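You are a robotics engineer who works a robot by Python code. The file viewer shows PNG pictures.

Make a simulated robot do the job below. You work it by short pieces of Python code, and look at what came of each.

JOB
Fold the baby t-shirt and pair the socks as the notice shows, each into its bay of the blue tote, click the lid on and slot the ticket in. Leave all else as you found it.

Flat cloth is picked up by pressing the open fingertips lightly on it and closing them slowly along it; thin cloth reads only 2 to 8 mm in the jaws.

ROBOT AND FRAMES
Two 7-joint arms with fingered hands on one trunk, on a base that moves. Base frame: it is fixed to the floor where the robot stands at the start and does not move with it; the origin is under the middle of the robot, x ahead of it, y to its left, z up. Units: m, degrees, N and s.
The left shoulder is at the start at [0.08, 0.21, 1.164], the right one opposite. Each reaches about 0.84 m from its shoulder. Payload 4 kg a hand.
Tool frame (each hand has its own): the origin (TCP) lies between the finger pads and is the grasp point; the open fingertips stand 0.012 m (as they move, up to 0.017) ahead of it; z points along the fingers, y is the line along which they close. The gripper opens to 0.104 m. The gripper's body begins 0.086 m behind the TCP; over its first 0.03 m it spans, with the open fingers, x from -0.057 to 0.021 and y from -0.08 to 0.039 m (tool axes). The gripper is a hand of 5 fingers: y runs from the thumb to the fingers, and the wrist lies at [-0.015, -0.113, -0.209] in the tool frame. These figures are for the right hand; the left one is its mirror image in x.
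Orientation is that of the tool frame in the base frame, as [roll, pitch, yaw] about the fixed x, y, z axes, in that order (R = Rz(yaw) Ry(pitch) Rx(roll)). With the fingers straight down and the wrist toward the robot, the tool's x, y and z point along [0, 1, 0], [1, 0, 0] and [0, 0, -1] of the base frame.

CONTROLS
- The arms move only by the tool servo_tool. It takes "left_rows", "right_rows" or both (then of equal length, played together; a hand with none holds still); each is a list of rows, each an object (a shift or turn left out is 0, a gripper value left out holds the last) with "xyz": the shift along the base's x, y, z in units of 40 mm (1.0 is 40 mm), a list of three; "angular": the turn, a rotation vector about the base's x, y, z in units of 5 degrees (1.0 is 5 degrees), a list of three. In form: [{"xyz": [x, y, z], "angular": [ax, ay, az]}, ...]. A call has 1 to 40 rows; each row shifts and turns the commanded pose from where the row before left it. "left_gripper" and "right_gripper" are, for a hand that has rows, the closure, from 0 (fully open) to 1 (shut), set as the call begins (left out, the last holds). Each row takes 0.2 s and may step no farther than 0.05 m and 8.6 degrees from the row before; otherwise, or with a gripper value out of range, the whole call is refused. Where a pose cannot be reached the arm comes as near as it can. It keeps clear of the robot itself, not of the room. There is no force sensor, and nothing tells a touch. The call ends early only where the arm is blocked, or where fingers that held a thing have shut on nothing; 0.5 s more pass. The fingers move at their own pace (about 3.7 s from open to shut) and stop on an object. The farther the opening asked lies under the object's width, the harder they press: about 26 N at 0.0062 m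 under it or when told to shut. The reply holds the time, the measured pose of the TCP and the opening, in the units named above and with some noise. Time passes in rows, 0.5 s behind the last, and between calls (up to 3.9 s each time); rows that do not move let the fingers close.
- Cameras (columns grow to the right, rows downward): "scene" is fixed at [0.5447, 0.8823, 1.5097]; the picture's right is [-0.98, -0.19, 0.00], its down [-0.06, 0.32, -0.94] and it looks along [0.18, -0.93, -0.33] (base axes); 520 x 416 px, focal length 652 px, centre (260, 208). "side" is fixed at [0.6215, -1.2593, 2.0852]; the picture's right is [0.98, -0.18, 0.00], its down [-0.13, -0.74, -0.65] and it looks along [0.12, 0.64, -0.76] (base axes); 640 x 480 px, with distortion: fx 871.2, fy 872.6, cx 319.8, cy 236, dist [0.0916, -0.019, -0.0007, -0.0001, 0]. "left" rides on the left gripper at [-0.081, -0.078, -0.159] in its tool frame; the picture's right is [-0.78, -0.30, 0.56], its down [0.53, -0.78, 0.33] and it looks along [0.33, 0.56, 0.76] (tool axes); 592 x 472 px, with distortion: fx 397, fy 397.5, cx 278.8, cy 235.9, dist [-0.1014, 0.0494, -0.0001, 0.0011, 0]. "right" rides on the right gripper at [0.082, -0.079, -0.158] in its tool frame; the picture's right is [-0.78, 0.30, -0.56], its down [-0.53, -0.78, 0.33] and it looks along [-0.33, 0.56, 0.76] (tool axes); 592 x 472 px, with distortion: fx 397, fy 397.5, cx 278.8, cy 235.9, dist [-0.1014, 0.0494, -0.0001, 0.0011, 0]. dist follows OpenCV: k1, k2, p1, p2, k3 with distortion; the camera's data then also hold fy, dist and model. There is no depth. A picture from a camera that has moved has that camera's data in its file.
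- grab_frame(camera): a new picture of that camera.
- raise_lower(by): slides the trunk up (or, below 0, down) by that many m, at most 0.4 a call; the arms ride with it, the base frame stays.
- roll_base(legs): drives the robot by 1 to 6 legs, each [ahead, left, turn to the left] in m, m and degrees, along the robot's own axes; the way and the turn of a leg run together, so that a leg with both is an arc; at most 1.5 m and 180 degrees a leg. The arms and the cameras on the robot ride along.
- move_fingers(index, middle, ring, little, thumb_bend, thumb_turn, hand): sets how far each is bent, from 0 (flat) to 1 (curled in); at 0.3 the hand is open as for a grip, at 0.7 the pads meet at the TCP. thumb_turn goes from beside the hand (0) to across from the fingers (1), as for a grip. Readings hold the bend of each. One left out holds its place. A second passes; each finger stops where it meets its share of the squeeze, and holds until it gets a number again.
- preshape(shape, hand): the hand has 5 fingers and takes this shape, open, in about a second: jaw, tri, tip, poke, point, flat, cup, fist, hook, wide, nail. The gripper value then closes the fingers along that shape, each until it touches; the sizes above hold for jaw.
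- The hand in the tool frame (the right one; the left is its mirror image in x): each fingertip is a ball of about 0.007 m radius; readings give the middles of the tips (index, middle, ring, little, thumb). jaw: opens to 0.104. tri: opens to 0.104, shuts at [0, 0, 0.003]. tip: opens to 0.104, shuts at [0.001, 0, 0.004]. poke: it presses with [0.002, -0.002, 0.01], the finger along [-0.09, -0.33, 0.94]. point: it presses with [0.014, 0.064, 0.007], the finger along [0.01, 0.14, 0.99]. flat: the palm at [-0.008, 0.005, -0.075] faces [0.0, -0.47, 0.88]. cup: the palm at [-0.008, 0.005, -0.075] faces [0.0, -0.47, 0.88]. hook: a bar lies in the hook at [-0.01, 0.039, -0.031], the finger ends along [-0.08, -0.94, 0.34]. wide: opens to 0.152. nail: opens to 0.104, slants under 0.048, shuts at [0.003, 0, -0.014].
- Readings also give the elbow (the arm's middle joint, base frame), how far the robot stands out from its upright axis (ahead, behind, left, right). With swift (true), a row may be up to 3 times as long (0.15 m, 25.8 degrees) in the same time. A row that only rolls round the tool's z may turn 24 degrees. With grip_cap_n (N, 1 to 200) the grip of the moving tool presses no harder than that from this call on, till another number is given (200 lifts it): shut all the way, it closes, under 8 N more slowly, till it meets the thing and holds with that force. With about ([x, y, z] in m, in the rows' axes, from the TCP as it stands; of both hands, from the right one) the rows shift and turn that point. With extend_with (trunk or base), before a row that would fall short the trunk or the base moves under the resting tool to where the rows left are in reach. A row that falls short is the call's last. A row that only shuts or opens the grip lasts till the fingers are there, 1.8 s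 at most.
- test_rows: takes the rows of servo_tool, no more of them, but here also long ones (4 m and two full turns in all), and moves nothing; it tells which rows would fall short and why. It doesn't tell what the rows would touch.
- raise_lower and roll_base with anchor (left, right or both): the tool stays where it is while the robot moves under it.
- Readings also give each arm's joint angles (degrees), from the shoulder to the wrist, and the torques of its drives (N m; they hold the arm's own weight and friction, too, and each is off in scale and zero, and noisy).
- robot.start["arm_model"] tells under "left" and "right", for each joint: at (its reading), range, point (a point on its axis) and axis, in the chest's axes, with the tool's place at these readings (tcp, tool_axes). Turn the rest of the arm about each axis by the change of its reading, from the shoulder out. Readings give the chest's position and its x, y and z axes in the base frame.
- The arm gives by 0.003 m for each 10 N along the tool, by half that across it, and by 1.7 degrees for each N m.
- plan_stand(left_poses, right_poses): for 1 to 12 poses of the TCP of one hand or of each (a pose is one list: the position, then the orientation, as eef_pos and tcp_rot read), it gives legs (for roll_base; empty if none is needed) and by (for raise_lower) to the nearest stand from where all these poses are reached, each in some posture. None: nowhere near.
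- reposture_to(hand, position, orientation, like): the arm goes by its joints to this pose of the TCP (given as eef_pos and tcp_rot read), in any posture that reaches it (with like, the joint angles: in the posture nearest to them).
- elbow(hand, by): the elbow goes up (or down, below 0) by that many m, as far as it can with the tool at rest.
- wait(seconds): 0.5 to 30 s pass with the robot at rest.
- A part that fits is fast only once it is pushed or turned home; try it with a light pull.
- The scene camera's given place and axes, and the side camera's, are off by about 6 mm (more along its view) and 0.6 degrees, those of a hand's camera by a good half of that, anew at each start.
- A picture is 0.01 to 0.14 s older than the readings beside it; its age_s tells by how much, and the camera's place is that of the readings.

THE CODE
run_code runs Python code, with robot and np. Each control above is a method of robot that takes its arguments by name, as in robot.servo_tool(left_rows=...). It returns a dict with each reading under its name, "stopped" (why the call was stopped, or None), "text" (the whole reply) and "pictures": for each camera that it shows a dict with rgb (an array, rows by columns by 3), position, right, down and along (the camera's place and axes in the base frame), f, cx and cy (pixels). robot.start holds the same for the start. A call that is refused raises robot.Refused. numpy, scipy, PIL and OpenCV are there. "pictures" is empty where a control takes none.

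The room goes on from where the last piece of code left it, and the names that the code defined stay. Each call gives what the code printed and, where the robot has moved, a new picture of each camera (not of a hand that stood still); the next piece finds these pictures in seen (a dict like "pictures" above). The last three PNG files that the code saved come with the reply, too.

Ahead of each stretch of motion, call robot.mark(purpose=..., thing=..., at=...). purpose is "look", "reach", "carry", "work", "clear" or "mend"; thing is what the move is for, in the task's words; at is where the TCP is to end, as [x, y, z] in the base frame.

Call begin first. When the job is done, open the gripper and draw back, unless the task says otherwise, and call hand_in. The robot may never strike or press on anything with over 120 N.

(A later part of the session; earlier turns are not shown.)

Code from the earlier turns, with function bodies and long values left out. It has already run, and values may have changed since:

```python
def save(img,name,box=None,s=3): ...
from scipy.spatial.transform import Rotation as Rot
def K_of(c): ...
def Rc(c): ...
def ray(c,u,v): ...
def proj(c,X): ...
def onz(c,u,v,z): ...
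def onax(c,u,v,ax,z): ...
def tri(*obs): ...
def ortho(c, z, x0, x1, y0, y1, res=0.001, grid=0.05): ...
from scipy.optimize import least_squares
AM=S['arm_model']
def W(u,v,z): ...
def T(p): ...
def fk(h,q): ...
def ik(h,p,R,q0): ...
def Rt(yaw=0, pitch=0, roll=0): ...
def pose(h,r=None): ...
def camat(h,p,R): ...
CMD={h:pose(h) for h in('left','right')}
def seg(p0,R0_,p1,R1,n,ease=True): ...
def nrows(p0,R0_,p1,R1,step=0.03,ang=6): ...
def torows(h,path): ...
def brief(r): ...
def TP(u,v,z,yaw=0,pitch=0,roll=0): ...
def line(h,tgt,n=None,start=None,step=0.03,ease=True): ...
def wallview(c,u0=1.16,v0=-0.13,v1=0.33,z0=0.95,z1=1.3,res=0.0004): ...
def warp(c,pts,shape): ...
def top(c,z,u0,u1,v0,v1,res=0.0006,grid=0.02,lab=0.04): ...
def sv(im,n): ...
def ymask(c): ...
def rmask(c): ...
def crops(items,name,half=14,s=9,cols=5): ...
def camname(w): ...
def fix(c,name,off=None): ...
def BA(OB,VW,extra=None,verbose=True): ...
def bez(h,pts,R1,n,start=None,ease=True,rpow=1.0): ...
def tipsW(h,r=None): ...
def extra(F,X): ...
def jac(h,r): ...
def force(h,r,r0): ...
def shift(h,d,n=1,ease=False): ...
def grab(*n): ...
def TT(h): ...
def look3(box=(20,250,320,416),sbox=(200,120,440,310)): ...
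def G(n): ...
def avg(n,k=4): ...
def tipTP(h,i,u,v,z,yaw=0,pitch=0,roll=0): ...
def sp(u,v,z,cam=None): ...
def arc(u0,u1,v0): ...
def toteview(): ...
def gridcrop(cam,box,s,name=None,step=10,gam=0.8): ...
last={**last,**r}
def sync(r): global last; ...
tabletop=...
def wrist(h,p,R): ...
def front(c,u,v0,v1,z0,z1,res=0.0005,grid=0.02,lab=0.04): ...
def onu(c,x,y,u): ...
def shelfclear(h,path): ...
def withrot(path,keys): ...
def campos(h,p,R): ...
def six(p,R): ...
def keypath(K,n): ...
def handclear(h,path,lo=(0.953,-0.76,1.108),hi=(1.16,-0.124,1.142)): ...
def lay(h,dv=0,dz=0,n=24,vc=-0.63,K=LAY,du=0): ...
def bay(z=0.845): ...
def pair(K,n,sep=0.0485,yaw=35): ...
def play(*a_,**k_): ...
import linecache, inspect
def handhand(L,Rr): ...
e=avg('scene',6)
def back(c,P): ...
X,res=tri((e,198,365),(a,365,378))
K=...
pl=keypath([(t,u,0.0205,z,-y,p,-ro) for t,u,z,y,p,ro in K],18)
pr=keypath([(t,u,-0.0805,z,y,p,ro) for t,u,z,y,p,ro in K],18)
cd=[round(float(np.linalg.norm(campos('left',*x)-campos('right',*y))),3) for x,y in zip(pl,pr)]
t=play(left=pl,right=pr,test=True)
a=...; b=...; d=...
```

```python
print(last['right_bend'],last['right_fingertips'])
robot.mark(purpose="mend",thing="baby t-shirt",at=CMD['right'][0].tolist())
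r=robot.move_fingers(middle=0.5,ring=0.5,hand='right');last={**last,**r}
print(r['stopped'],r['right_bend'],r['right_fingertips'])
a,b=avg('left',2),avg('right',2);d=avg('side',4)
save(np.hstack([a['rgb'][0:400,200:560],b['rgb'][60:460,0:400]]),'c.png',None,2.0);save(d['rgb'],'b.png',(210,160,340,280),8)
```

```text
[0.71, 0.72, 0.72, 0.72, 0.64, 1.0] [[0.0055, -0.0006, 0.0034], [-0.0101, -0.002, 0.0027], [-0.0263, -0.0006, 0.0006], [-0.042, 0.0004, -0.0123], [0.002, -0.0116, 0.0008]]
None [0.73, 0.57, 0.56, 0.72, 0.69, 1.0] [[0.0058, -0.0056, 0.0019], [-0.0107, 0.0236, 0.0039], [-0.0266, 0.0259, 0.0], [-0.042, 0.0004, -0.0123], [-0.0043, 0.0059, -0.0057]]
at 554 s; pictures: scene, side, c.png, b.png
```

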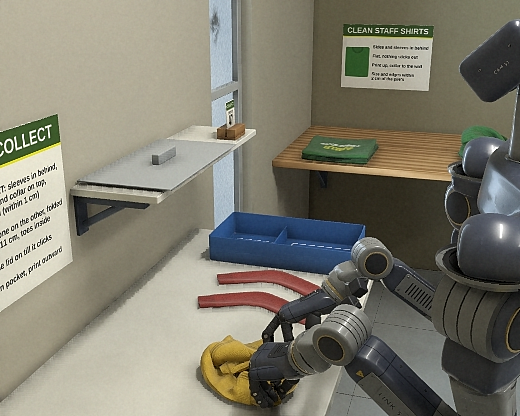

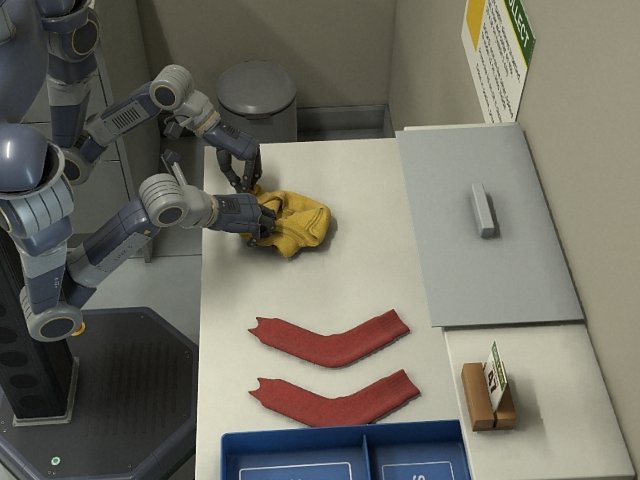

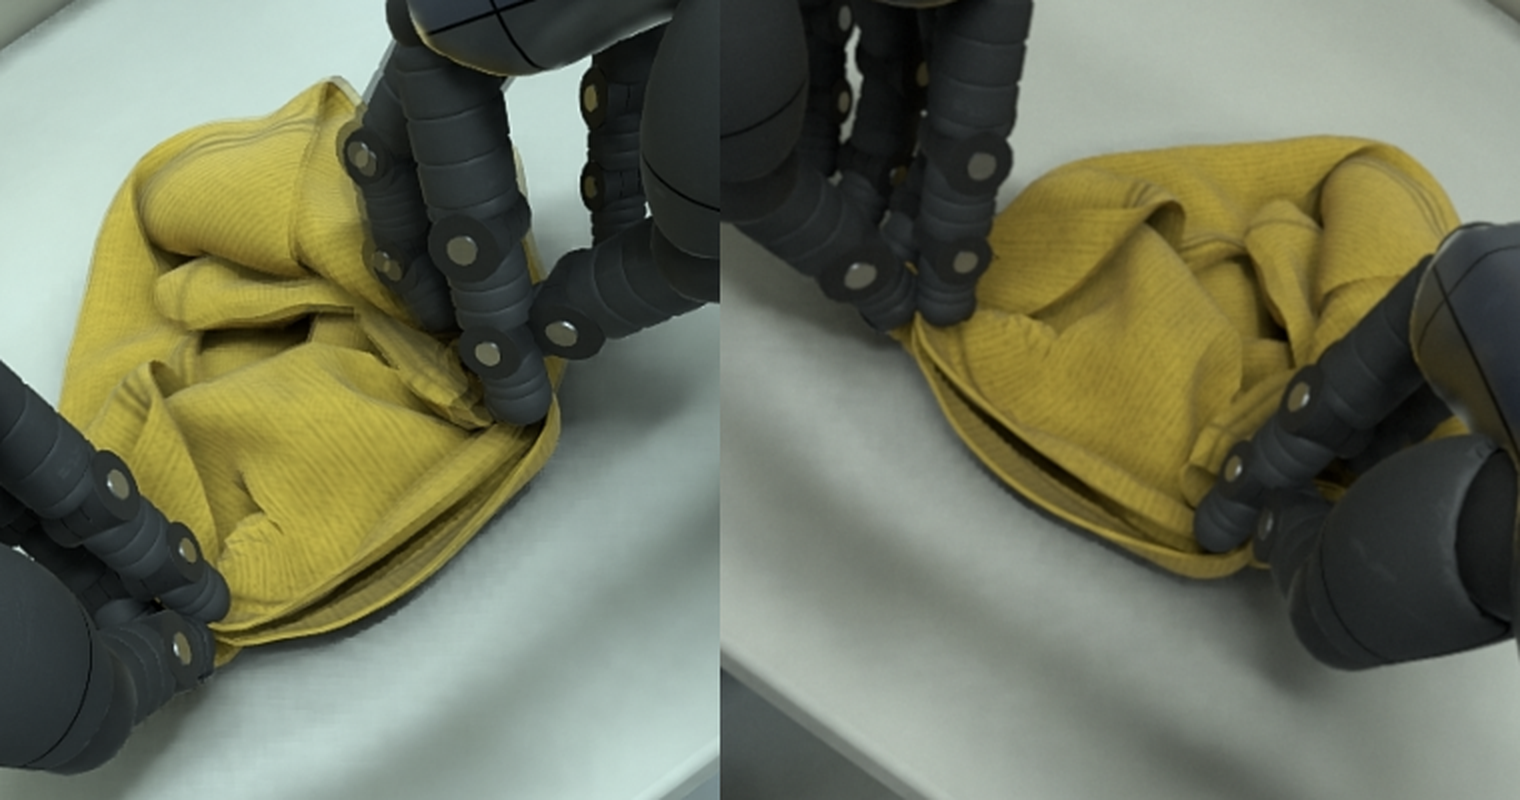

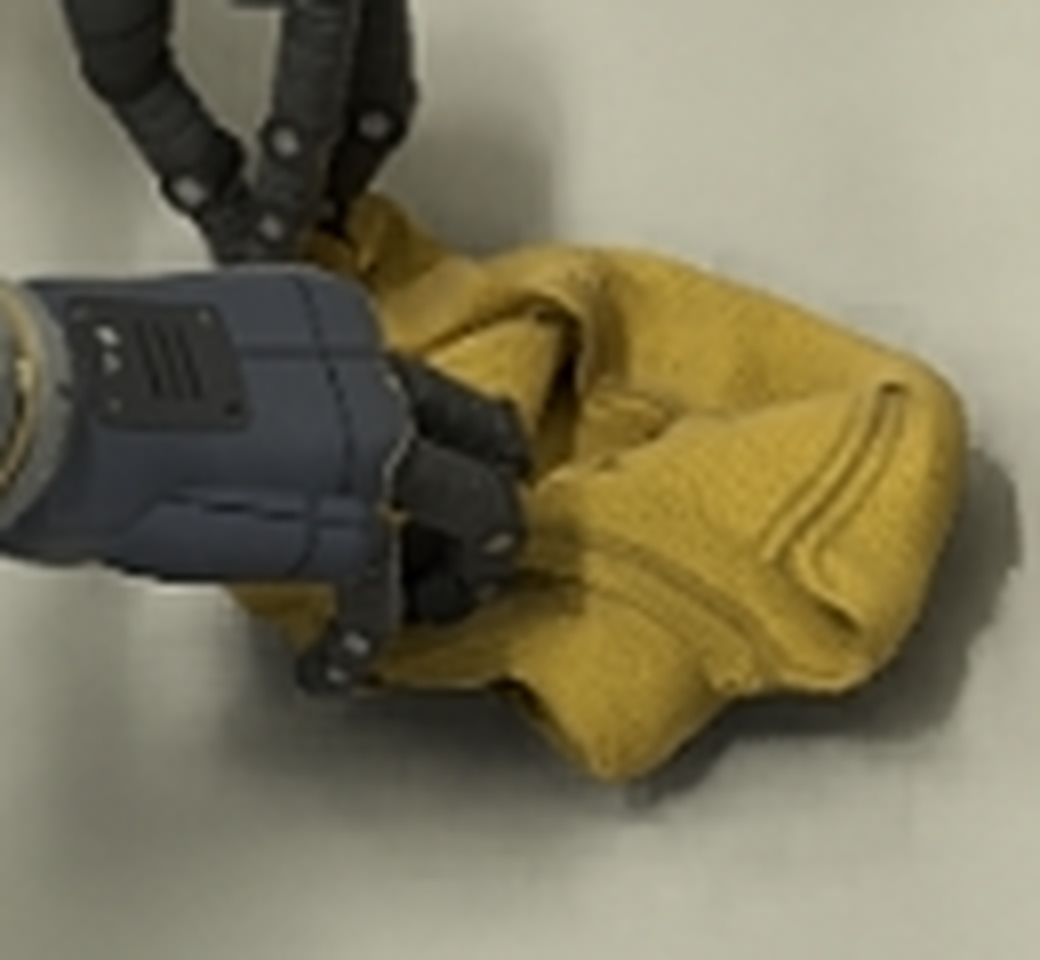

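```python
gr=TP(0.678,-0.095,0.885,25,4,6)
pr=bez('right',[W(0.692,-0.083,0.875),gr[0]],gr[1],7)
r=play(right=pr,rg=0.70)
a,b=avg('left',2),avg('right',2);d=avg('side',4)
save(np.hstack([a['rgb'][0:400,200:560],b['rgb'][60:460,0:400]]),'c.png',None,2.0);save(d['rgb'],'b.png',(210,160,340,280),8)
sv(np.hstack([top(a,0.83,0.63,0.86,-0.16,0.06,res=0.00035),top(b,0.83,0.63,0.86,-0.16,0.06,res=0.00035)]),'a.png')
```

```text
t=556.0 stopped=None
 left T=[0.6939 0.0207 0.8532] cmd=[0.695  0.0205 0.853 ] gap=0.0 elbowT=[0.35  0.15  0.837] q=[52.4, -6.3, -66.9, 130.5, 5.8, -83.1, 5.2]
 right T=[ 0.678  -0.0948  0.8842] cmd=[ 0.678 -0.095  0.885] gap=0.0308 elbowT=[ 0.451 -0.327  0.851] q=[41.2, 20.6, -67.6, 132.6, 18.6, -96.4, 19.3]
at 556 s; pictures: scene, right, side, c.png, b.png, a.png
```

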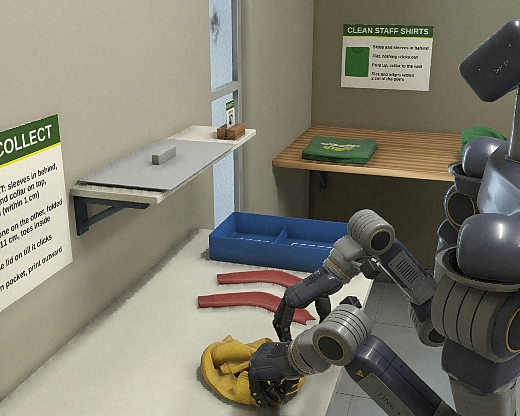

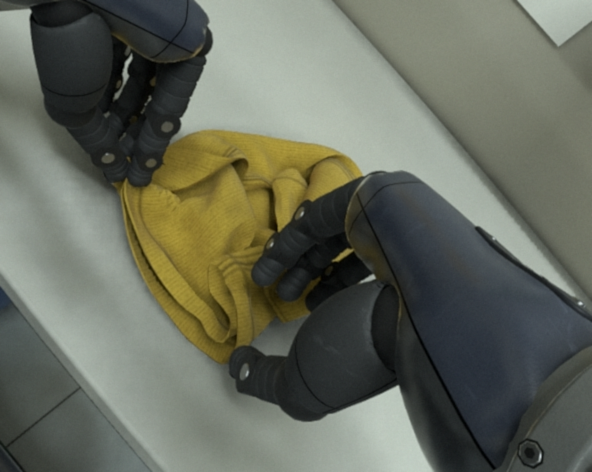

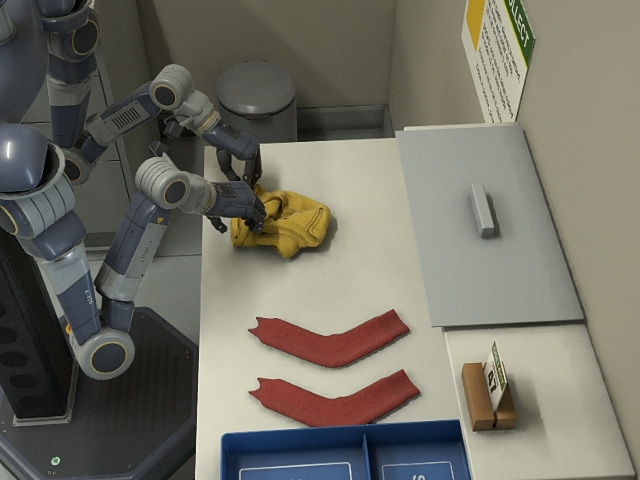

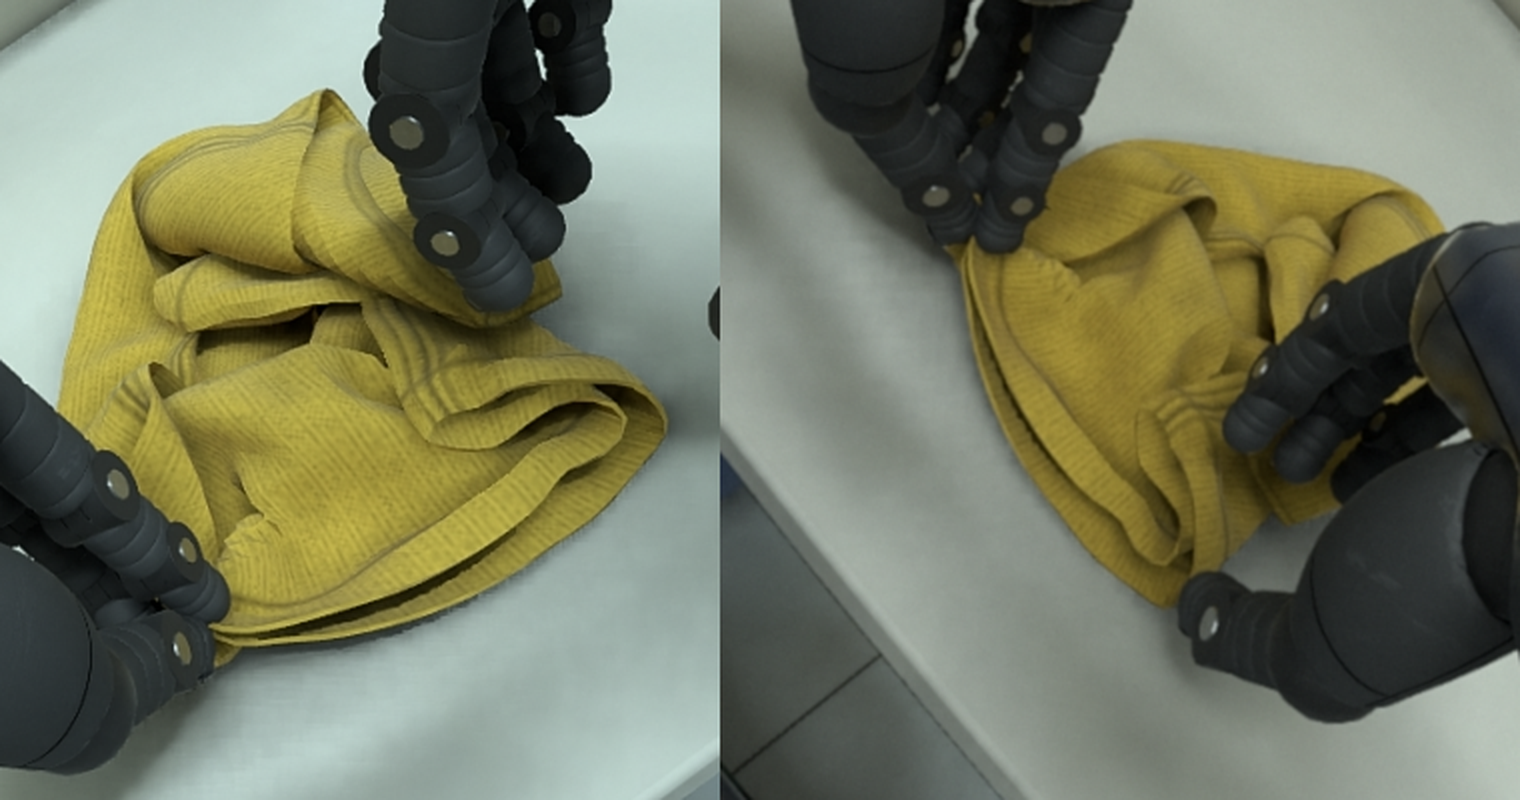

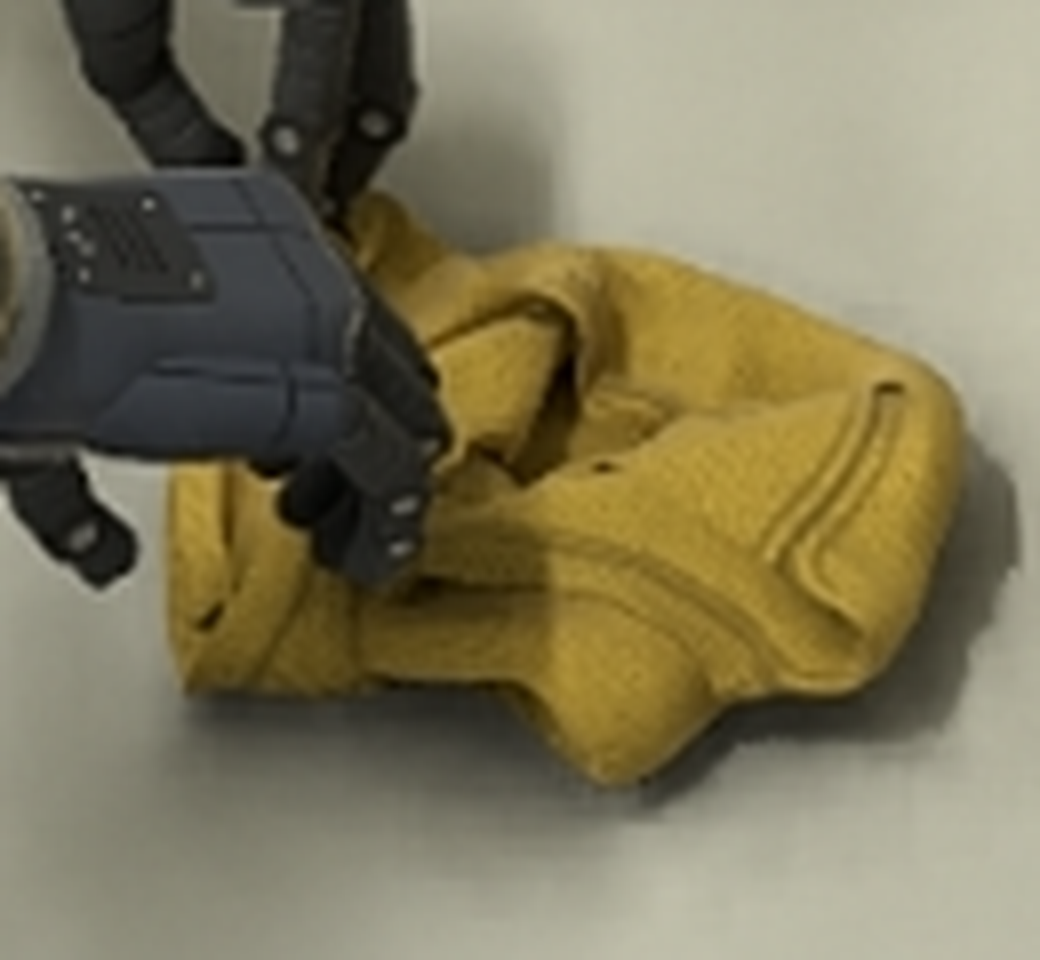

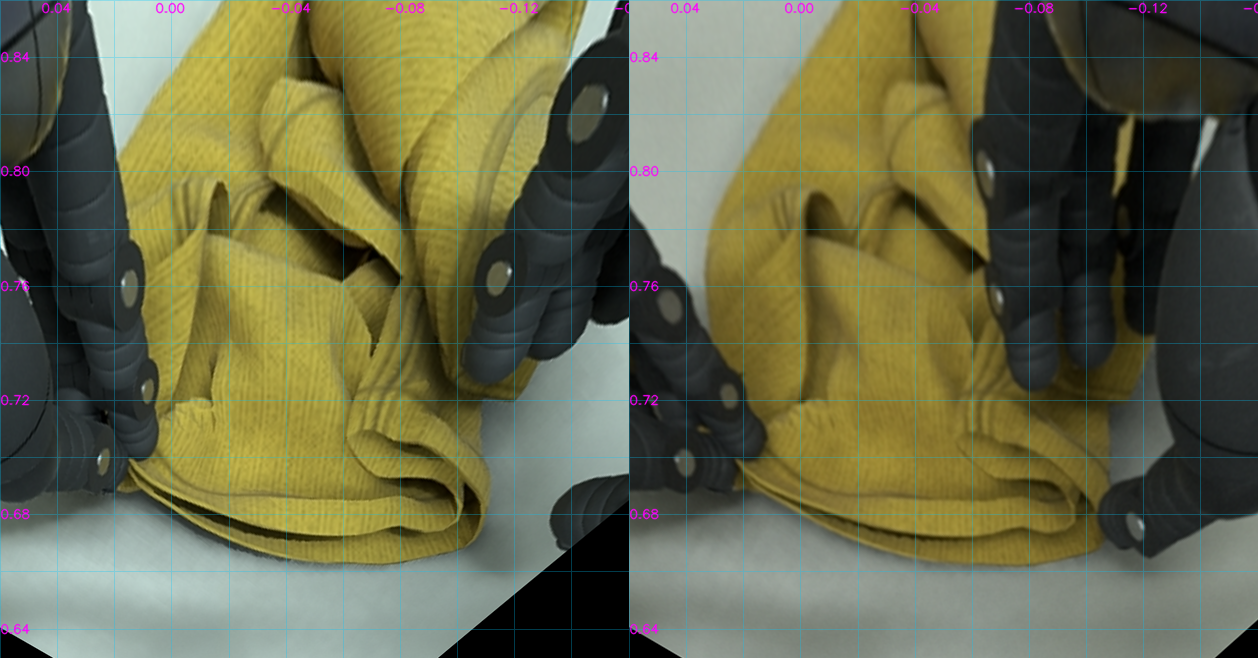

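```python
d0=TP(0.678,-0.088,0.832,22,7,5);r0=TP(0.684,-0.086,0.8305,22,3,5)
dr=bez('right',[W(0.677,-0.088,0.865),d0[0]],d0[1],7);cr=line('right',r0,n=4,start=d0,ease=False)+[r0]*4
l0=CMD['left']
t=play(right=dr+cr,test=True);print(handhand([l0]*15,dr+cr))
if 'every row is in reach' in t['text']:
    robot.mark(purpose="mend",thing="baby t-shirt",at=r0[0].tolist())
    r=play(right=dr,rg=0.65,quiet=True)
    r=play(right=cr,rg=1)
    l1=TP(0.70,0.0205,0.895,-18,6,-11);r1=TP(0.695,-0.083,0.895,20,6,10)
    r=play(left=line('left',l1,n=6),right=line('right',r1,n=6))
    a,b=avg('left',2),avg('right',2);d=avg('side',4)
    save(np.hstack([a['rgb'][0:400,200:560],b['rgb'][60:460,0:400]]),'c.png',None,2.0);save(d['rgb'],'b.png',(210,160,340,280),8)
```

```text
every row is in reach
right fingertips at the last pose, as now bent (base frame): [[0.691, -0.149, 0.827], [0.695, -0.165, 0.826], [0.7, -0.181, 0.828], [0.706, -0.197, 0.839], [0.647, -0.167, 0.825]]
0.006
t=560.0 stopped=None
 left T=[0.6936 0.0212 0.8532] cmd=[0.695  0.0205 0.853 ] gap=0.0 elbowT=[0.35  0.153 0.836] q=[52.5, -5.9, -67.1, 130.5, 5.9, -83.2, 5.6]
 right T=[ 0.6834 -0.0861  0.8336] cmd=[ 0.684  -0.086   0.8305] gap=0.0 elbowT=[ 0.357 -0.222  0.836] q=[67.6, -6.8, -88.4, 127.6, -0.6, -86.5, -2.2]
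t=562.4 stopped=None
 left T=[0.6995 0.0214 0.8942] cmd=[0.7    0.0205 0.895 ] gap=0.0 elbowT=[0.458 0.255 0.853] q=[41.1, 22.4, -64.3, 131.1, 20.1, -93.8, 26.4]
 right T=[ 0.6947 -0.0831  0.8937] cmd=[ 0.695 -0.083  0.895] gap=0.0 elbowT=[ 0.385 -0.107  0.868] q=[96.2, -28.9, -107.4, 131.0, -8.7, -97.8, -18.0]
at 563 s; pictures: scene, right, left, side, c.png, b.png
```

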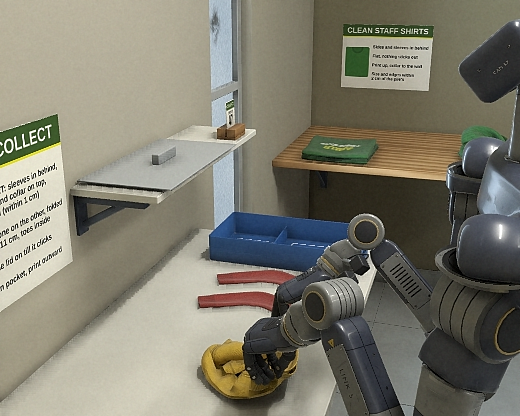

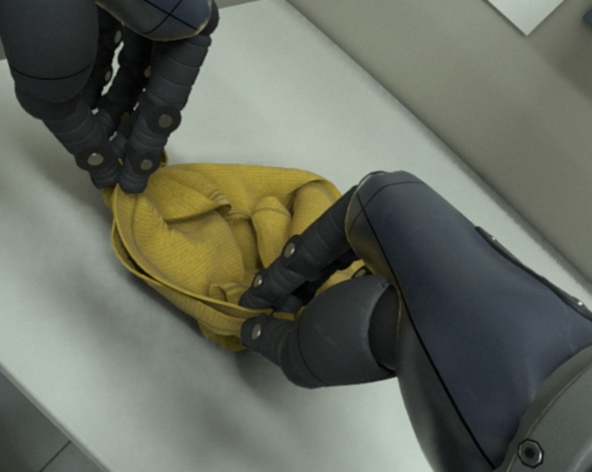

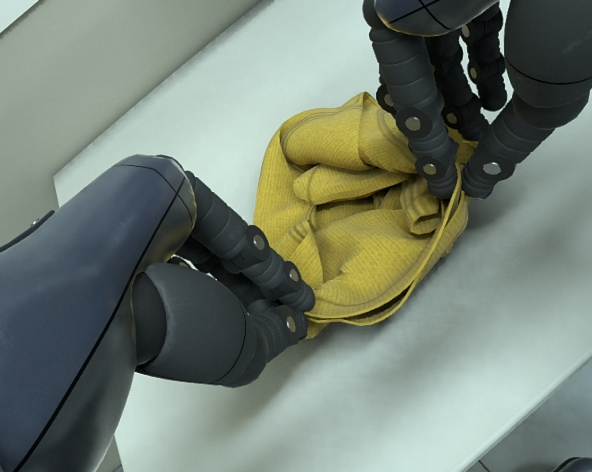

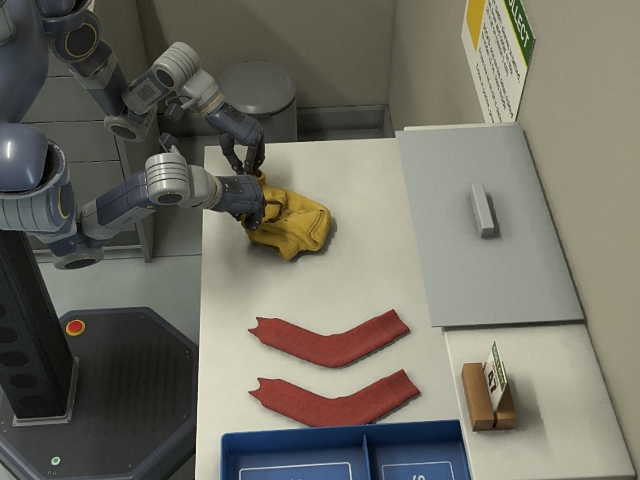

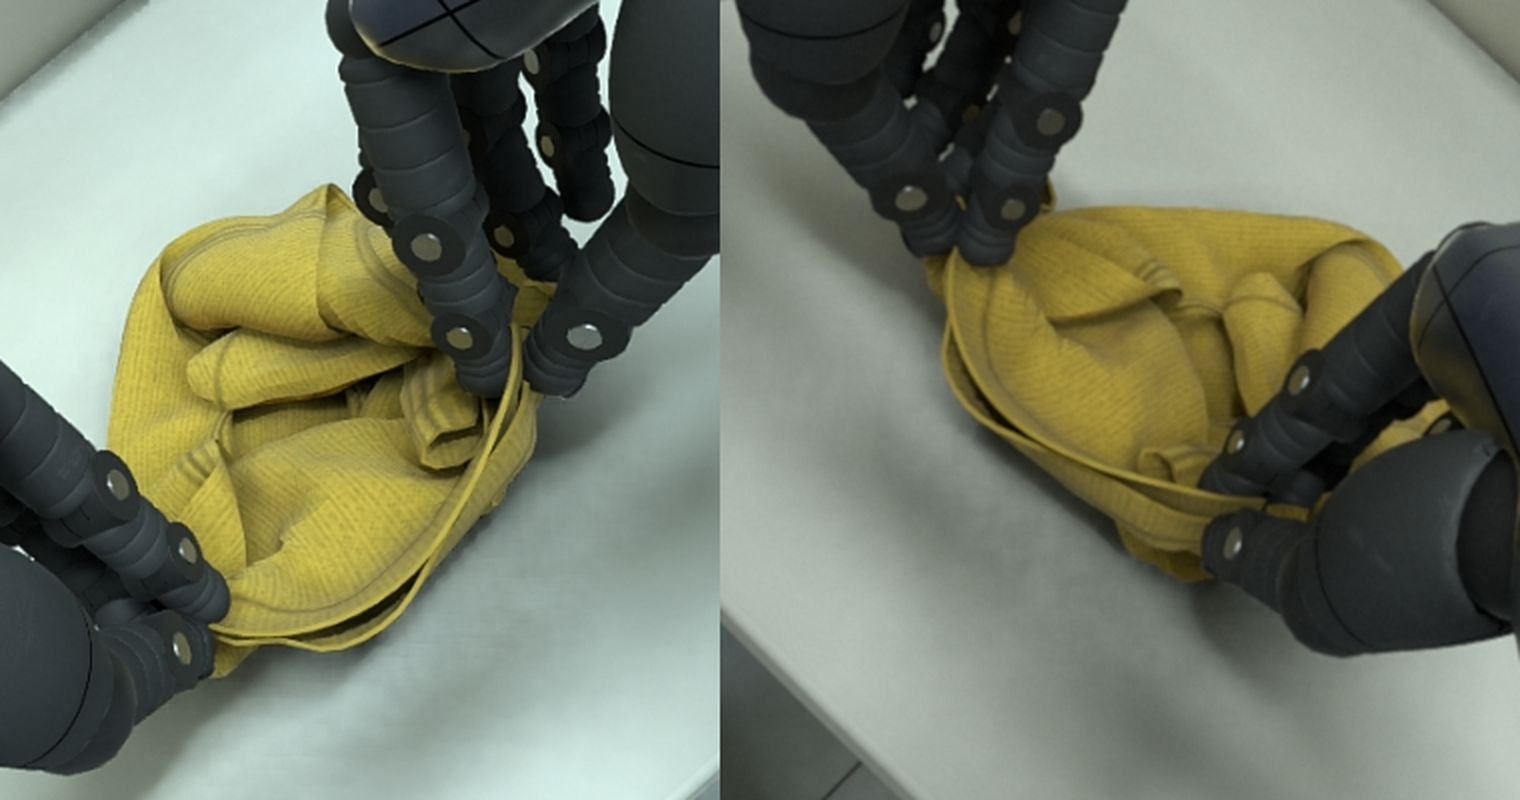

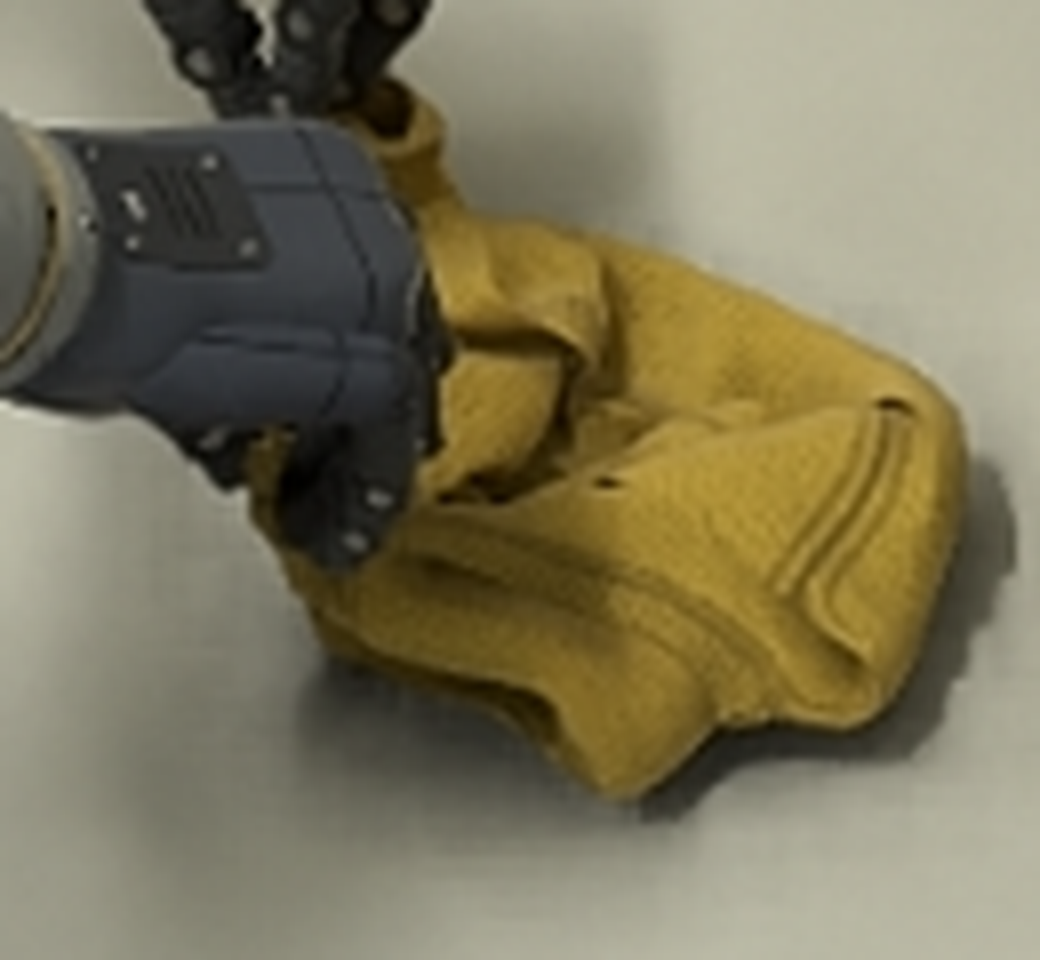

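```python
robot.mark(purpose="mend",thing="baby t-shirt",at=CMD['right'][0].tolist())
r=robot.roll_base(legs=[[-0.10,0,0]],anchor='both');print(r['stopped']);sync(r)
K=[(0,0.697,0.895,19,6,10),(6,0.745,1.0,19,18,10),(12,0.82,1.13,19,36,10),(17,0.865,1.19,19,45,10)]
def both(K,n,vl=0.0205,vr=-0.083):
    return keypath([(t,u,vl,z,-y,p,-ro) for t,u,z,y,p,ro in K],n),keypath([(t,u,vr,z,y,p,ro) for t,u,z,y,p,ro in K],n)
def camd(pl,pr): return round(min(float(np.linalg.norm(campos('left',*x)-campos('right',*y))) for x,y in zip(pl,pr)),3)
pl,pr=both(K,18)
print(handclear('right',pr),handhand(pl,pr),camd(pl,pr))
t=play(left=pl,right=pr,test=True)
```

```text
None
t=566.0 stopped=None
 left T=[0.7005 0.0212 0.8937] cmd=[0.7005 0.0212 0.8937] gap=0.0 elbowT=[0.438 0.277 0.882] q=[34.5, 34.7, -57.6, 116.1, 28.4, -86.4, 27.7]
 right T=[ 0.6956 -0.0825  0.8929] cmd=[ 0.6956 -0.0825  0.8929] gap=0.0 elbowT=[ 0.365 -0.005  0.965] q=[106.4, -56.2, -99.4, 116.3, -22.8, -89.3, -43.3]
base [ 0.2356 -0.0365  0.    ] -6.3 [-0.509, 0.331]
0.084 0.007 0.064
right hand would fall short: row 2, 3, 4, 5, 6, 7, 8, 9, 10, 11, 12, 13, 14, 15, 16, 17, 18 (row 2: joint 1, 2 at its end (1 is at the shoulder); short by 0.007 m and 1.0 degrees; another posture of the arm reaches the last pose; with extend_with the robot looks for a place from which the rows are in reach)
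left fingertips at the last pose, as now bent (base frame): [[0.862, -0.085, 1.191], [0.867, -0.068, 1.187], [0.872, -0.05, 1.186], [0.873, -0.033, 1.193], [0.859, -0.074, 1.185]]
right fingertips at the last pose, as now bent (base frame): [[0.855, -0.171, 1.191], [0.858, -0.187, 1.191], [0.857, -0.205, 1.185], [0.853, -0.222, 1.193], [0.847, -0.178, 1.183]]
at 566 s; pictures: scene, side
```

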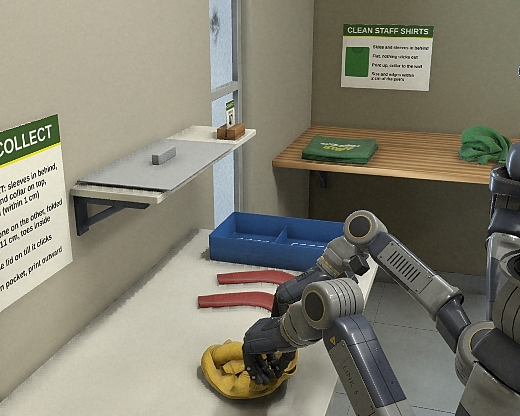

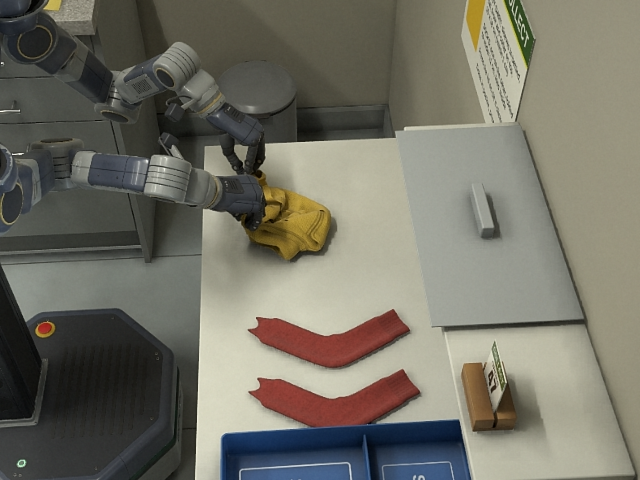

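```python
r=robot.elbow(hand='right',by=-0.14);print(r['stopped'],r['text'][:300]);sync(r)
pl,pr=both(K,18)
t=play(left=pl,right=pr,test=True)
```

```text
None time: 570.8
left_eef_pos: [0.6981, -0.0561, 0.8939]
left_tcp_rot: [174.2, 11.4, 65.6]
left_finger_gap: 0.0
left_shape: jaw
left_bend: [0.7, 0.72, 0.72, 0.72, 0.7, 1.0]
left_fingertips: [[-0.0079, 0.002, 0.0033], [0.0101, -0.0011, 0.0031], [0.0282, -0.0012, 0.0005], [0.0421, 0.0007, -0.0123], [0.0014
t=570.8 stopped=None
 left T=[0.7    0.0212 0.8939] cmd=[0.7    0.0212 0.8939] gap=0.0 elbowT=[0.438 0.277 0.882] q=[34.5, 34.6, -57.6, 116.2, 28.3, -86.4, 27.7]
 right T=[ 0.6951 -0.0823  0.8933] cmd=[ 0.6951 -0.0823  0.8933] gap=0.0 elbowT=[ 0.365 -0.006  0.965] q=[106.3, -56.2, -99.5, 116.4, -22.8, -89.4, -43.2]
base [ 0.2357 -0.0364  0.    ] -6.3 [-0.509, 0.331]
right hand would fall short: row 2, 3, 4, 5, 6, 7, 8, 9, 10, 11, 12, 13, 14, 15, 16, 17, 18 (row 2: joint 1, 2 at its end (1 is at the shoulder); short by 0.009 m and 1.0 degrees; another posture of the arm reaches the last pose; with extend_with the robot looks for a place from which the rows are in reach)
left fingertips at the last pose, as now bent (base frame): [[0.862, -0.085, 1.191], [0.867, -0.068, 1.186], [0.873, -0.05, 1.185], [0.873, -0.033, 1.193], [0.859, -0.074, 1.185]]
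right fingertips at the last pose, as now bent (base frame): [[0.855, -0.172, 1.192], [0.859, -0.187, 1.19], [0.858, -0.205, 1.185], [0.853, -0.222, 1.193], [0.847, -0.178, 1.183]]
at 571 s; pictures: scene, side
```

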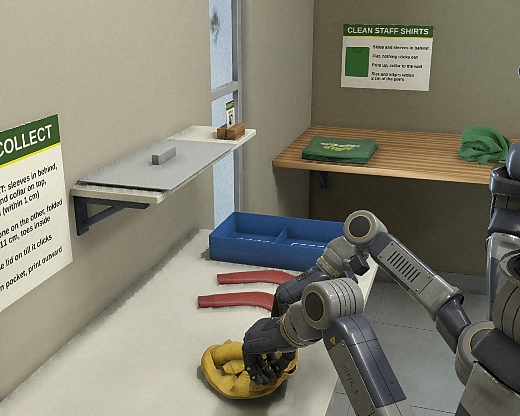

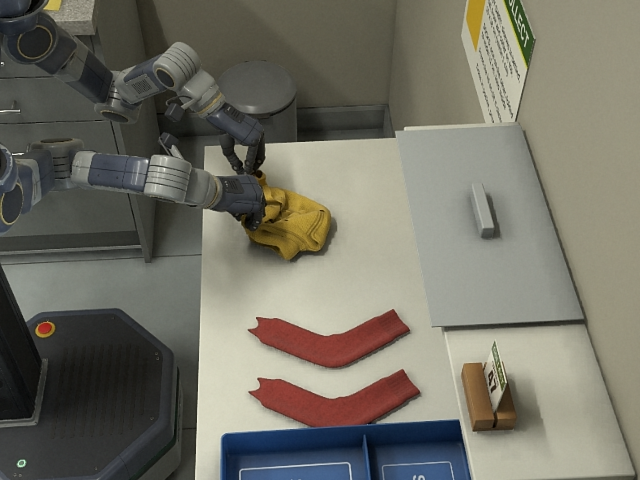

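```python
def chest(p,R):
    C=np.array(last['chest axes']).T;c=np.array(last['chest position']);return C.T@(p-c),C.T@R
def unchest(p):
    C=np.array(last['chest axes']).T;return C@p+np.array(last['chest position'])
def selfmotion(h,q0,sign,steps=60,dq=4):
    p,R,_=fk(h,q0);q=np.array(q0,float);out=[];prev=None
    def res(q):
        pp,RR,_=fk(h,q);return np.r_[(pp-p)*10,Rot.from_matrix(RR@R.T).as_rotvec()]
    for k in range(steps):
        J=np.array([(res(q+np.eye(7)[i]*0.01)-res(q))/0.01 for i in range(7)]).T
        n=np.linalg.svd(J)[2][-1]
        if prev is None: n=n*sign*np.sign(n[1])
        elif n@prev<0:n=-n
        prev=n;q=q+dq*n
        for _ in range(3):q=q-np.linalg.lstsq(J,res(q),rcond=None)[0]
        out.append(q.copy())
    return out
q0=last['right_joint angles']
SM=selfmotion('right',q0,1,60,4)
for q in SM[::3]:print(q.round(0),T(unchest(fk('right',q)[2][3])).round(3))
```

```text
[ 107.  -54. -101.  116.  -21.  -90.  -41.] [ 0.365 -0.01   0.954]
[ 109.  -47. -107.  116.  -17.  -93.  -35.] [ 0.367 -0.035  0.927]
[ 112.  -41. -113.  116.  -13.  -94.  -28.] [ 0.37  -0.061  0.904]
[ 116.  -36. -120.  116.   -9.  -95.  -23.] [ 0.373 -0.087  0.886]
[ 121.  -32. -127.  116.   -5.  -96.  -17.] [ 0.378 -0.112  0.873]
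[ 127.  -28. -135.  116.   -2.  -96.  -13.] [ 0.382 -0.135  0.864]
[ 134.  -26. -144.  116.    1.  -96.   -9.] [ 0.386 -0.155  0.857]
[ 141.  -24. -152.  116.    4.  -96.   -5.] [ 0.391 -0.173  0.853]
[ 148.  -23. -161.  116.    6.  -96.   -2.] [ 0.395 -0.189  0.851]
[ 156.  -22. -170.  116.    8.  -95.    1.] [ 0.398 -0.204  0.849]
[ 163.  -22. -178.  116.   10.  -95.    3.] [ 0.402 -0.219  0.849]
[ 171.  -22. -187.  116.   12.  -94.    6.] [ 0.406 -0.234  0.849]
[ 178.  -22. -196.  116.   14.  -94.    9.] [ 0.411 -0.249  0.85 ]
[ 186.  -23. -204.  116.   16.  -93.   12.] [ 0.415 -0.264  0.852]
[ 193.  -25. -213.  116.   18.  -92.   15.] [ 0.421 -0.281  0.856]
[ 200.  -27. -222.  116.   21.  -91.   19.] [ 0.427 -0.3    0.861]
[ 206.  -30. -230.  116.   23.  -89.   23.] [ 0.434 -0.321  0.87 ]
[ 211.  -34. -238.  116.   26.  -87.   27.] [ 0.443 -0.345  0.882]
[ 216.  -40. -245.  116.   30.  -84.   32.] [ 0.453 -0.369  0.898]
[ 220.  -46. -251.  116.   33.  -81.   38.] [ 0.464 -0.394  0.921]
at 571 s; pictures: none, as the robot has not moved
```

```python
import io,contextlib
def trytest(pl,pr):
    with contextlib.redirect_stdout(io.StringIO()):
        t=play(left=pl,right=pr,test=True)
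    return t['text'].split('\n')[0][:200]
for pit in(35,50,65):
  for yaw in(19,40):
    for du in(0,-0.05):
        Kl=[(0,0.70,0.0212,0.894,-18,6,-11),(8,0.70+du,0.0212,0.90,-19,pit,-10),(13,0.72+du,0.0212,0.94,-19,pit,-10),(19,0.77,0.0212,1.04,-19,45,-10),(28,0.865,0.0212,1.19,-19,45,-10)]
        Kr=[(0,0.695,-0.0825,0.893,20,6,10),(8,0.697+du,-0.083,0.90,19,pit,10),(13,0.72+du,-0.083,0.94,yaw,pit,10),(19,0.77,-0.083,1.04,(yaw+19)/2,45,10),(28,0.865,-0.083,1.19,19,45,10)]
        print(pit,yaw,du,trytest(keypath(Kl,30),keypath(Kr,30)))
```

```text
35 19 0 right hand would fall short: row 22, 23, 24, 25, 26, 27, 28, 29, 30 (row 22: joint 1, 2 at its end (1 is at the shoulder); short by 0.014 m and 0.0 degrees; another posture of the arm reaches the last
35 19 -0.05 right hand would fall short: row 6, 21, 22, 23, 24, 25, 26, 27, 28, 29, 30 (row 6: the arm would meet the robot's body; short by 0.004 m and 3.0 degrees; another posture of the arm reaches the last po
35 40 0 right hand would fall short: row 13, 14, 15, 16, 20, 21, 22, 23, 24, 25, 26, 27, 28, 29, 30 (row 13: joint 1 at its end (1 is at the shoulder); short by 0.006 m and 2.0 degrees; another posture of the
35 40 -0.05 right hand would fall short: row 6, 15, 16, 17, 18, 19, 20, 21, 22, 23, 24, 25, 26, 27, 28, 29, 30 (row 6: the arm would meet the robot's body; short by 0.004 m and 3.0 degrees; another posture of the
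50 19 0 right hand would fall short: row 7, 21, 22, 23, 24, 25, 26, 27, 28, 29, 30 (row 7: the arm would meet the robot's body; short by 0.001 m and 3.0 degrees; another posture of the arm reaches the last po
50 19 -0.05 right hand would fall short: row 4, 6, 20, 21, 22, 23, 24, 25, 26, 27, 28, 29, 30 (row 4: the arm would meet the robot's body; short by 0.004 m and 4.0 degrees; another posture of the arm reaches the 
50 40 0 right hand would fall short: row 6, 15, 16, 17, 18, 19, 20, 21, 22, 23, 24, 25, 26, 27, 28, 29, 30 (row 6: the arm would meet the robot's body; short by 0.001 m and 4.0 degrees; another posture of the
50 40 -0.05 right hand would fall short: row 4, 7, 17, 18, 19, 20, 21, 22, 23, 24, 25, 26, 27, 28, 29, 30 (row 4: the arm would meet the robot's body; short by 0.004 m and 4.0 degrees; another posture of the arm 
65 19 0 right hand would fall short: row 5, 22, 23, 24, 25, 26, 27, 28, 29, 30 (row 5: the arm would meet the robot's body; short by 0.001 m and 7.0 degrees; another posture of the arm reaches the last pose; 
65 19 -0.05 right hand would fall short: row 3, 4, 22, 23, 24, 25, 26, 27, 28, 29, 30 (row 3: the arm would meet the robot's body; short by 0.003 m and 4.0 degrees; another posture of the arm reaches the last pos
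65 40 0 right hand would fall short: row 4, 18, 19, 20, 21, 22, 23, 24, 25, 26, 27, 28, 29, 30 (row 4: the arm would meet the robot's body; short by 0.0 m and 5.0 degrees; another posture of the arm reaches t
65 40 -0.05 right hand would fall short: row 3, 19, 20, 21, 22, 23, 24, 25, 26, 27, 28, 29, 30 (row 3: the arm would meet the robot's body; short by 0.003 m and 4.0 degrees; another posture of the arm reaches the
at 576 s; pictures: scene, side
```

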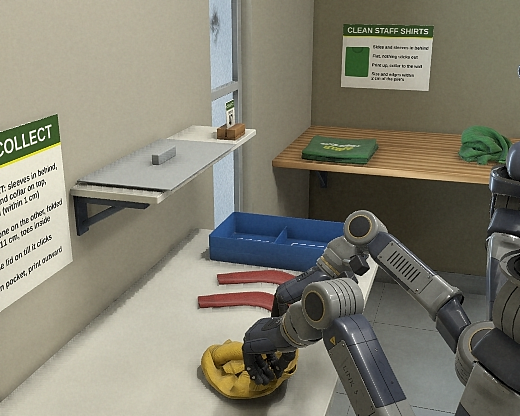

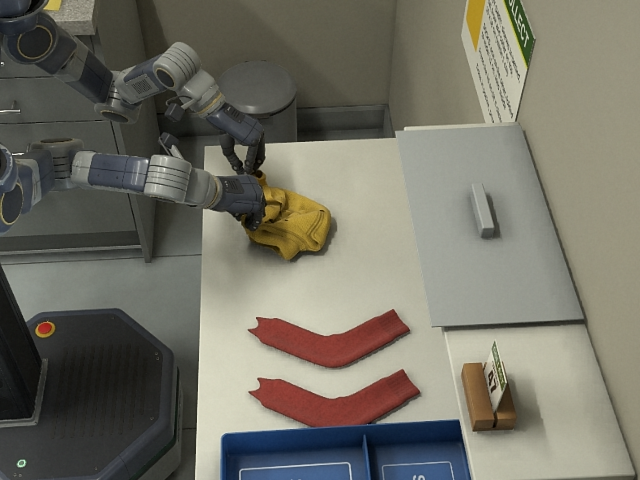

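```python
lo,hi=np.array(AM['right']['range']).T
q0=np.array(last['right_joint angles'],float)
C_=np.array(last['chest axes']).T
def fkw(h,q):
    p,R,pts=fk(h,q);return unchest(p),C_@R,np.array([unchest(x) for x in pts])
p_now,R_now,_=fkw('right',q0);off=pose('right')[0]-p_now;print(off.round(4))
qg,e1,e2=ik('right',*chest(TP(0.70,-0.084,0.905,20,15,10)[0]-off,TP(0.70,-0.084,0.905,20,15,10)[1]),np.array([34,30,-58,116,28,-80,25.]));print(qg.round(1),e1,e2)
def plan(nseg):
    def f(x):
        Q=np.vstack([q0,x.reshape(-1,7),qg]);out=[]
        for i in range(nseg):
            for s in(0.25,0.5,0.75,1):
                q=Q[i]*(1-s)+Q[i+1]*s;p,R,pts=fkw('right',q);d=T(p)-T(p_now)
                rv=T(Rot.from_matrix(R@R_now.T).as_rotvec())
                out+= [d[0]*60,d[1]*200,(d[2]-0.008)*100,rv[0]*8,rv[1]*1.5,rv[2]*6]
            out+=list((Q[i+1]-Q[i])*0.004)
        return out
    x0=np.concatenate([q0+(qg-q0)*(i+1)/nseg for i in range(nseg-1)])
    s=least_squares(f,x0,bounds=(np.tile(lo+3,nseg-1),np.tile(hi-3,nseg-1)))
    Q=np.vstack([q0,s.x.reshape(-1,7),qg])
    for i in range(nseg):
        for t_ in(0.25,0.5,0.75,1):
            q=Q[i]*(1-t_)+Q[i+1]*t_;p,R,pts=fkw('right',q)
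            print(i,t_,(T(p)-T(p_now)).round(3),np.degrees(T(Rot.from_matrix(R@R_now.T).as_rotvec())).round(0),T(pts[3]).round(2),handhand([pose('left')],[(p+off,R)]),q.round(0) if t_==1 else '')
    return Q
Q2=plan(2);print();Q3=plan(3)
```

```text
[ 0.0018 -0.0018 -0.0011]
[ 36.   27.7 -60.1 121.   19.7 -79.4  24.7] 2.9585063964735986e-05 6.705422554035826e-06
0 0.25 [-0.004  0.004 -0.016] [-1. -6. -2.] [ 0.32 -0.02  0.94] 0.013 
0 0.5 [-0.004  0.002 -0.016] [ -2. -13.  -3.] [ 0.28 -0.05  0.91] 0.029 
0 0.75 [-0.001 -0.003  0.001] [ -2. -23.  -4.] [ 0.26 -0.08  0.89] 0.043 
0 1 [ 0.004 -0.005  0.038] [  0. -33.  -4.] [ 0.24 -0.12  0.87] 0.051 [ 68. -28. -77. 129.   2. -50. -32.]
1 0.25 [-0.011  0.005  0.002] [  3. -25.   0.] [ 0.26 -0.19  0.85] 0.062 
1 0.5 [-0.015  0.003 -0.016] [  3. -17.   2.] [ 0.3  -0.25  0.83] 0.06 
1 0.75 [-0.009 -0.002 -0.013] [  3. -12.   1.] [ 0.35 -0.3   0.84] 0.044 
1 1 [ 0.005 -0.002  0.012] [ 3. -8. -2.] [ 0.41 -0.34  0.86] 0.02 [ 36.  28. -60. 121.  20. -79.  25.]

0 0.25 [ 0.001 -0.001 -0.004] [-0. -5. -1.] [ 0.34 -0.02  0.94] 0.013 
0 0.5 [ 0.002 -0.002 -0.001] [-0. -9. -1.] [ 0.33 -0.04  0.91] 0.019 
0 0.75 [ 0.002 -0.001  0.007] [  0. -15.  -1.] [ 0.31 -0.07  0.89] 0.028 
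0 1 [0.001 0.002 0.02 ] [  1. -20.   1.] [ 0.3  -0.09  0.88] 0.037 [ 91. -31. -96. 126.   1. -72. -32.]
1 0.25 [-0.006  0.002  0.005] [  1. -21.  -0.] [ 0.28 -0.12  0.86] 0.045 
1 0.5 [-0.007 -0.001 -0.   ] [ -0. -23.  -1.] [ 0.26 -0.15  0.85] 0.054 
1 0.75 [-0.004 -0.002  0.005] [ -0. -26.  -1.] [ 0.26 -0.18  0.85] 0.059 
1 1 [ 0.003 -0.001  0.02 ] [  0. -31.  -1.] [ 0.26 -0.21  0.84] 0.059 [ 55. -10. -71. 127.   3. -52. -15.]
2 0.25 [-0.001  0.002  0.004] [  2. -24.   1.] [ 0.29 -0.25  0.84] 0.056 
2 0.5 [-0.002  0.002 -0.003] [  3. -18.   2.] [ 0.33 -0.29  0.84] 0.048 
2 0.75 [ 0. -0. -0.] [  3. -13.   0.] [ 0.37 -0.32  0.85] 0.034 
2 1 [ 0.005 -0.002  0.012] [ 3. -8. -2.] [ 0.41 -0.34  0.86] 0.02 [ 36.  28. -60. 121.  20. -79.  25.]
at 576 s; pictures: none, as the robot has not moved
```

```python
def plan(nseg):
    def f(x):
        Q=np.vstack([q0,x.reshape(-1,7),qg]);out=[]
        for i in range(nseg):
            for s in(0.25,0.5,0.75,1):
                q=Q[i]*(1-s)+Q[i+1]*s;p,R,pts=fkw('right',q);d=T(p)-T(p_now)
                rv=T(Rot.from_matrix(R@R_now.T).as_rotvec());el=T(pts[3])
                out+= [d[0]*60,d[1]*200,(d[2]-0.008)*100,rv[0]*8,rv[1]*1.5,rv[2]*6,200*max(0,0.115-np.hypot(el[0]-0.236,el[1]+0.036))]
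            out+=list((Q[i+1]-Q[i])*0.004)
        return out
    x0=np.concatenate([q0+(qg-q0)*(i+1)/nseg for i in range(nseg-1)])
    s=least_squares(f,x0,bounds=(np.tile(lo+3,nseg-1),np.tile(hi-3,nseg-1)))
    Q=np.vstack([q0,s.x.reshape(-1,7),qg]);mx=np.zeros(3)
    for i in range(nseg):
        for t_ in(0.25,0.5,0.75,1):
            q=Q[i]*(1-t_)+Q[i+1]*t_;p,R,pts=fkw('right',q);mx=np.maximum(mx,abs(T(p)-T(p_now)))
            print(i,t_,(T(p)-T(p_now)).round(3),np.degrees(T(Rot.from_matrix(R@R_now.T).as_rotvec())).round(0),T(pts[3]).round(2),q.round(0) if t_==1 else '')
    return Q,mx
Q3,mx=plan(3)
if mx[1]<0.008 and mx.max()<0.03:
    robot.mark(purpose="mend",thing="baby t-shirt",at=(fkw('right',Q3[-1])[0]+off).tolist())
    for q in Q3[1:]:
        p,R,_=fkw('right',q);s6=six(p+off,R)
        try:r=robot.reposture_to(hand='right',position=s6[:3],orientation=s6[3:],like=q.tolist())
        except robot.Refused as ex: print('refused',ex);break
        print(r['stopped']);sync(r)
        if np.abs(np.array(r['right_joint angles'])-q).max()>12: print('other posture');break
    a,b=avg('left',2),avg('right',2)
    save(np.hstack([a['rgb'][0:400,200:560],b['rgb'][60:460,0:400]]),'c.png',None,1.5)
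```

```text
0 0.25 [ 0.006 -0.005  0.001] [ 0. -5. -0.] [ 0.36 -0.03  0.93] 
0 0.5 [ 0.008 -0.006  0.004] [ 1. -9.  1.] [ 0.35 -0.06  0.9 ] 
0 0.75 [ 0.005 -0.003  0.009] [  3. -13.   3.] [ 0.34 -0.09  0.88] 
0 1 [-0.003  0.002  0.013] [  4. -16.   6.] [ 0.33 -0.12  0.86] [ 104.  -25. -106.  124.   11.  -81.  -29.]
1 0.25 [-0.005  0.004  0.003] [  3. -18.   3.] [ 0.3  -0.13  0.86] 
1 0.5 [-0.005  0.002 -0.001] [  1. -21.   0.] [ 0.28 -0.15  0.85] 
1 0.75 [-0.003 -0.002  0.005] [ -0. -26.  -2.] [ 0.26 -0.17  0.85] 
1 1 [ 0.002 -0.003  0.021] [ -2. -32.  -3.] [ 0.25 -0.19  0.85] [ 54. -15. -70. 127.  -2. -49. -16.]
2 0.25 [-0.001  0.002  0.004] [  1. -26.  -0.] [ 0.28 -0.24  0.84] 
2 0.5 [-0.001  0.002 -0.003] [  3. -19.   1.] [ 0.32 -0.28  0.84] 
2 0.75 [ 0.001  0.    -0.001] [  3. -13.   0.] [ 0.36 -0.31  0.85] 
2 1 [ 0.005 -0.002  0.012] [ 3. -8. -2.] [ 0.41 -0.34  0.86] [ 36.  28. -60. 121.  20. -79.  25.]
None
t=577.5 stopped=None
 left T=[0.6999 0.0211 0.8939] cmd=[0.6999 0.0211 0.8939] gap=0.0 elbowT=[0.438 0.277 0.882] q=[34.5, 34.7, -57.5, 116.1, 28.4, -86.4, 27.7]
 right T=[ 0.6916 -0.0796  0.9065] cmd=[ 0.6916 -0.0796  0.9065] gap=0.0 elbowT=[ 0.328 -0.026  0.932] q=[98.8, -47.6, -89.3, 123.8, 1.5, -83.3, -52.1]
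base [ 0.2357 -0.0364  0.    ] -6.3 [-0.509, 0.331]
other posture
at 578 s; pictures: scene, right, side, c.png
```

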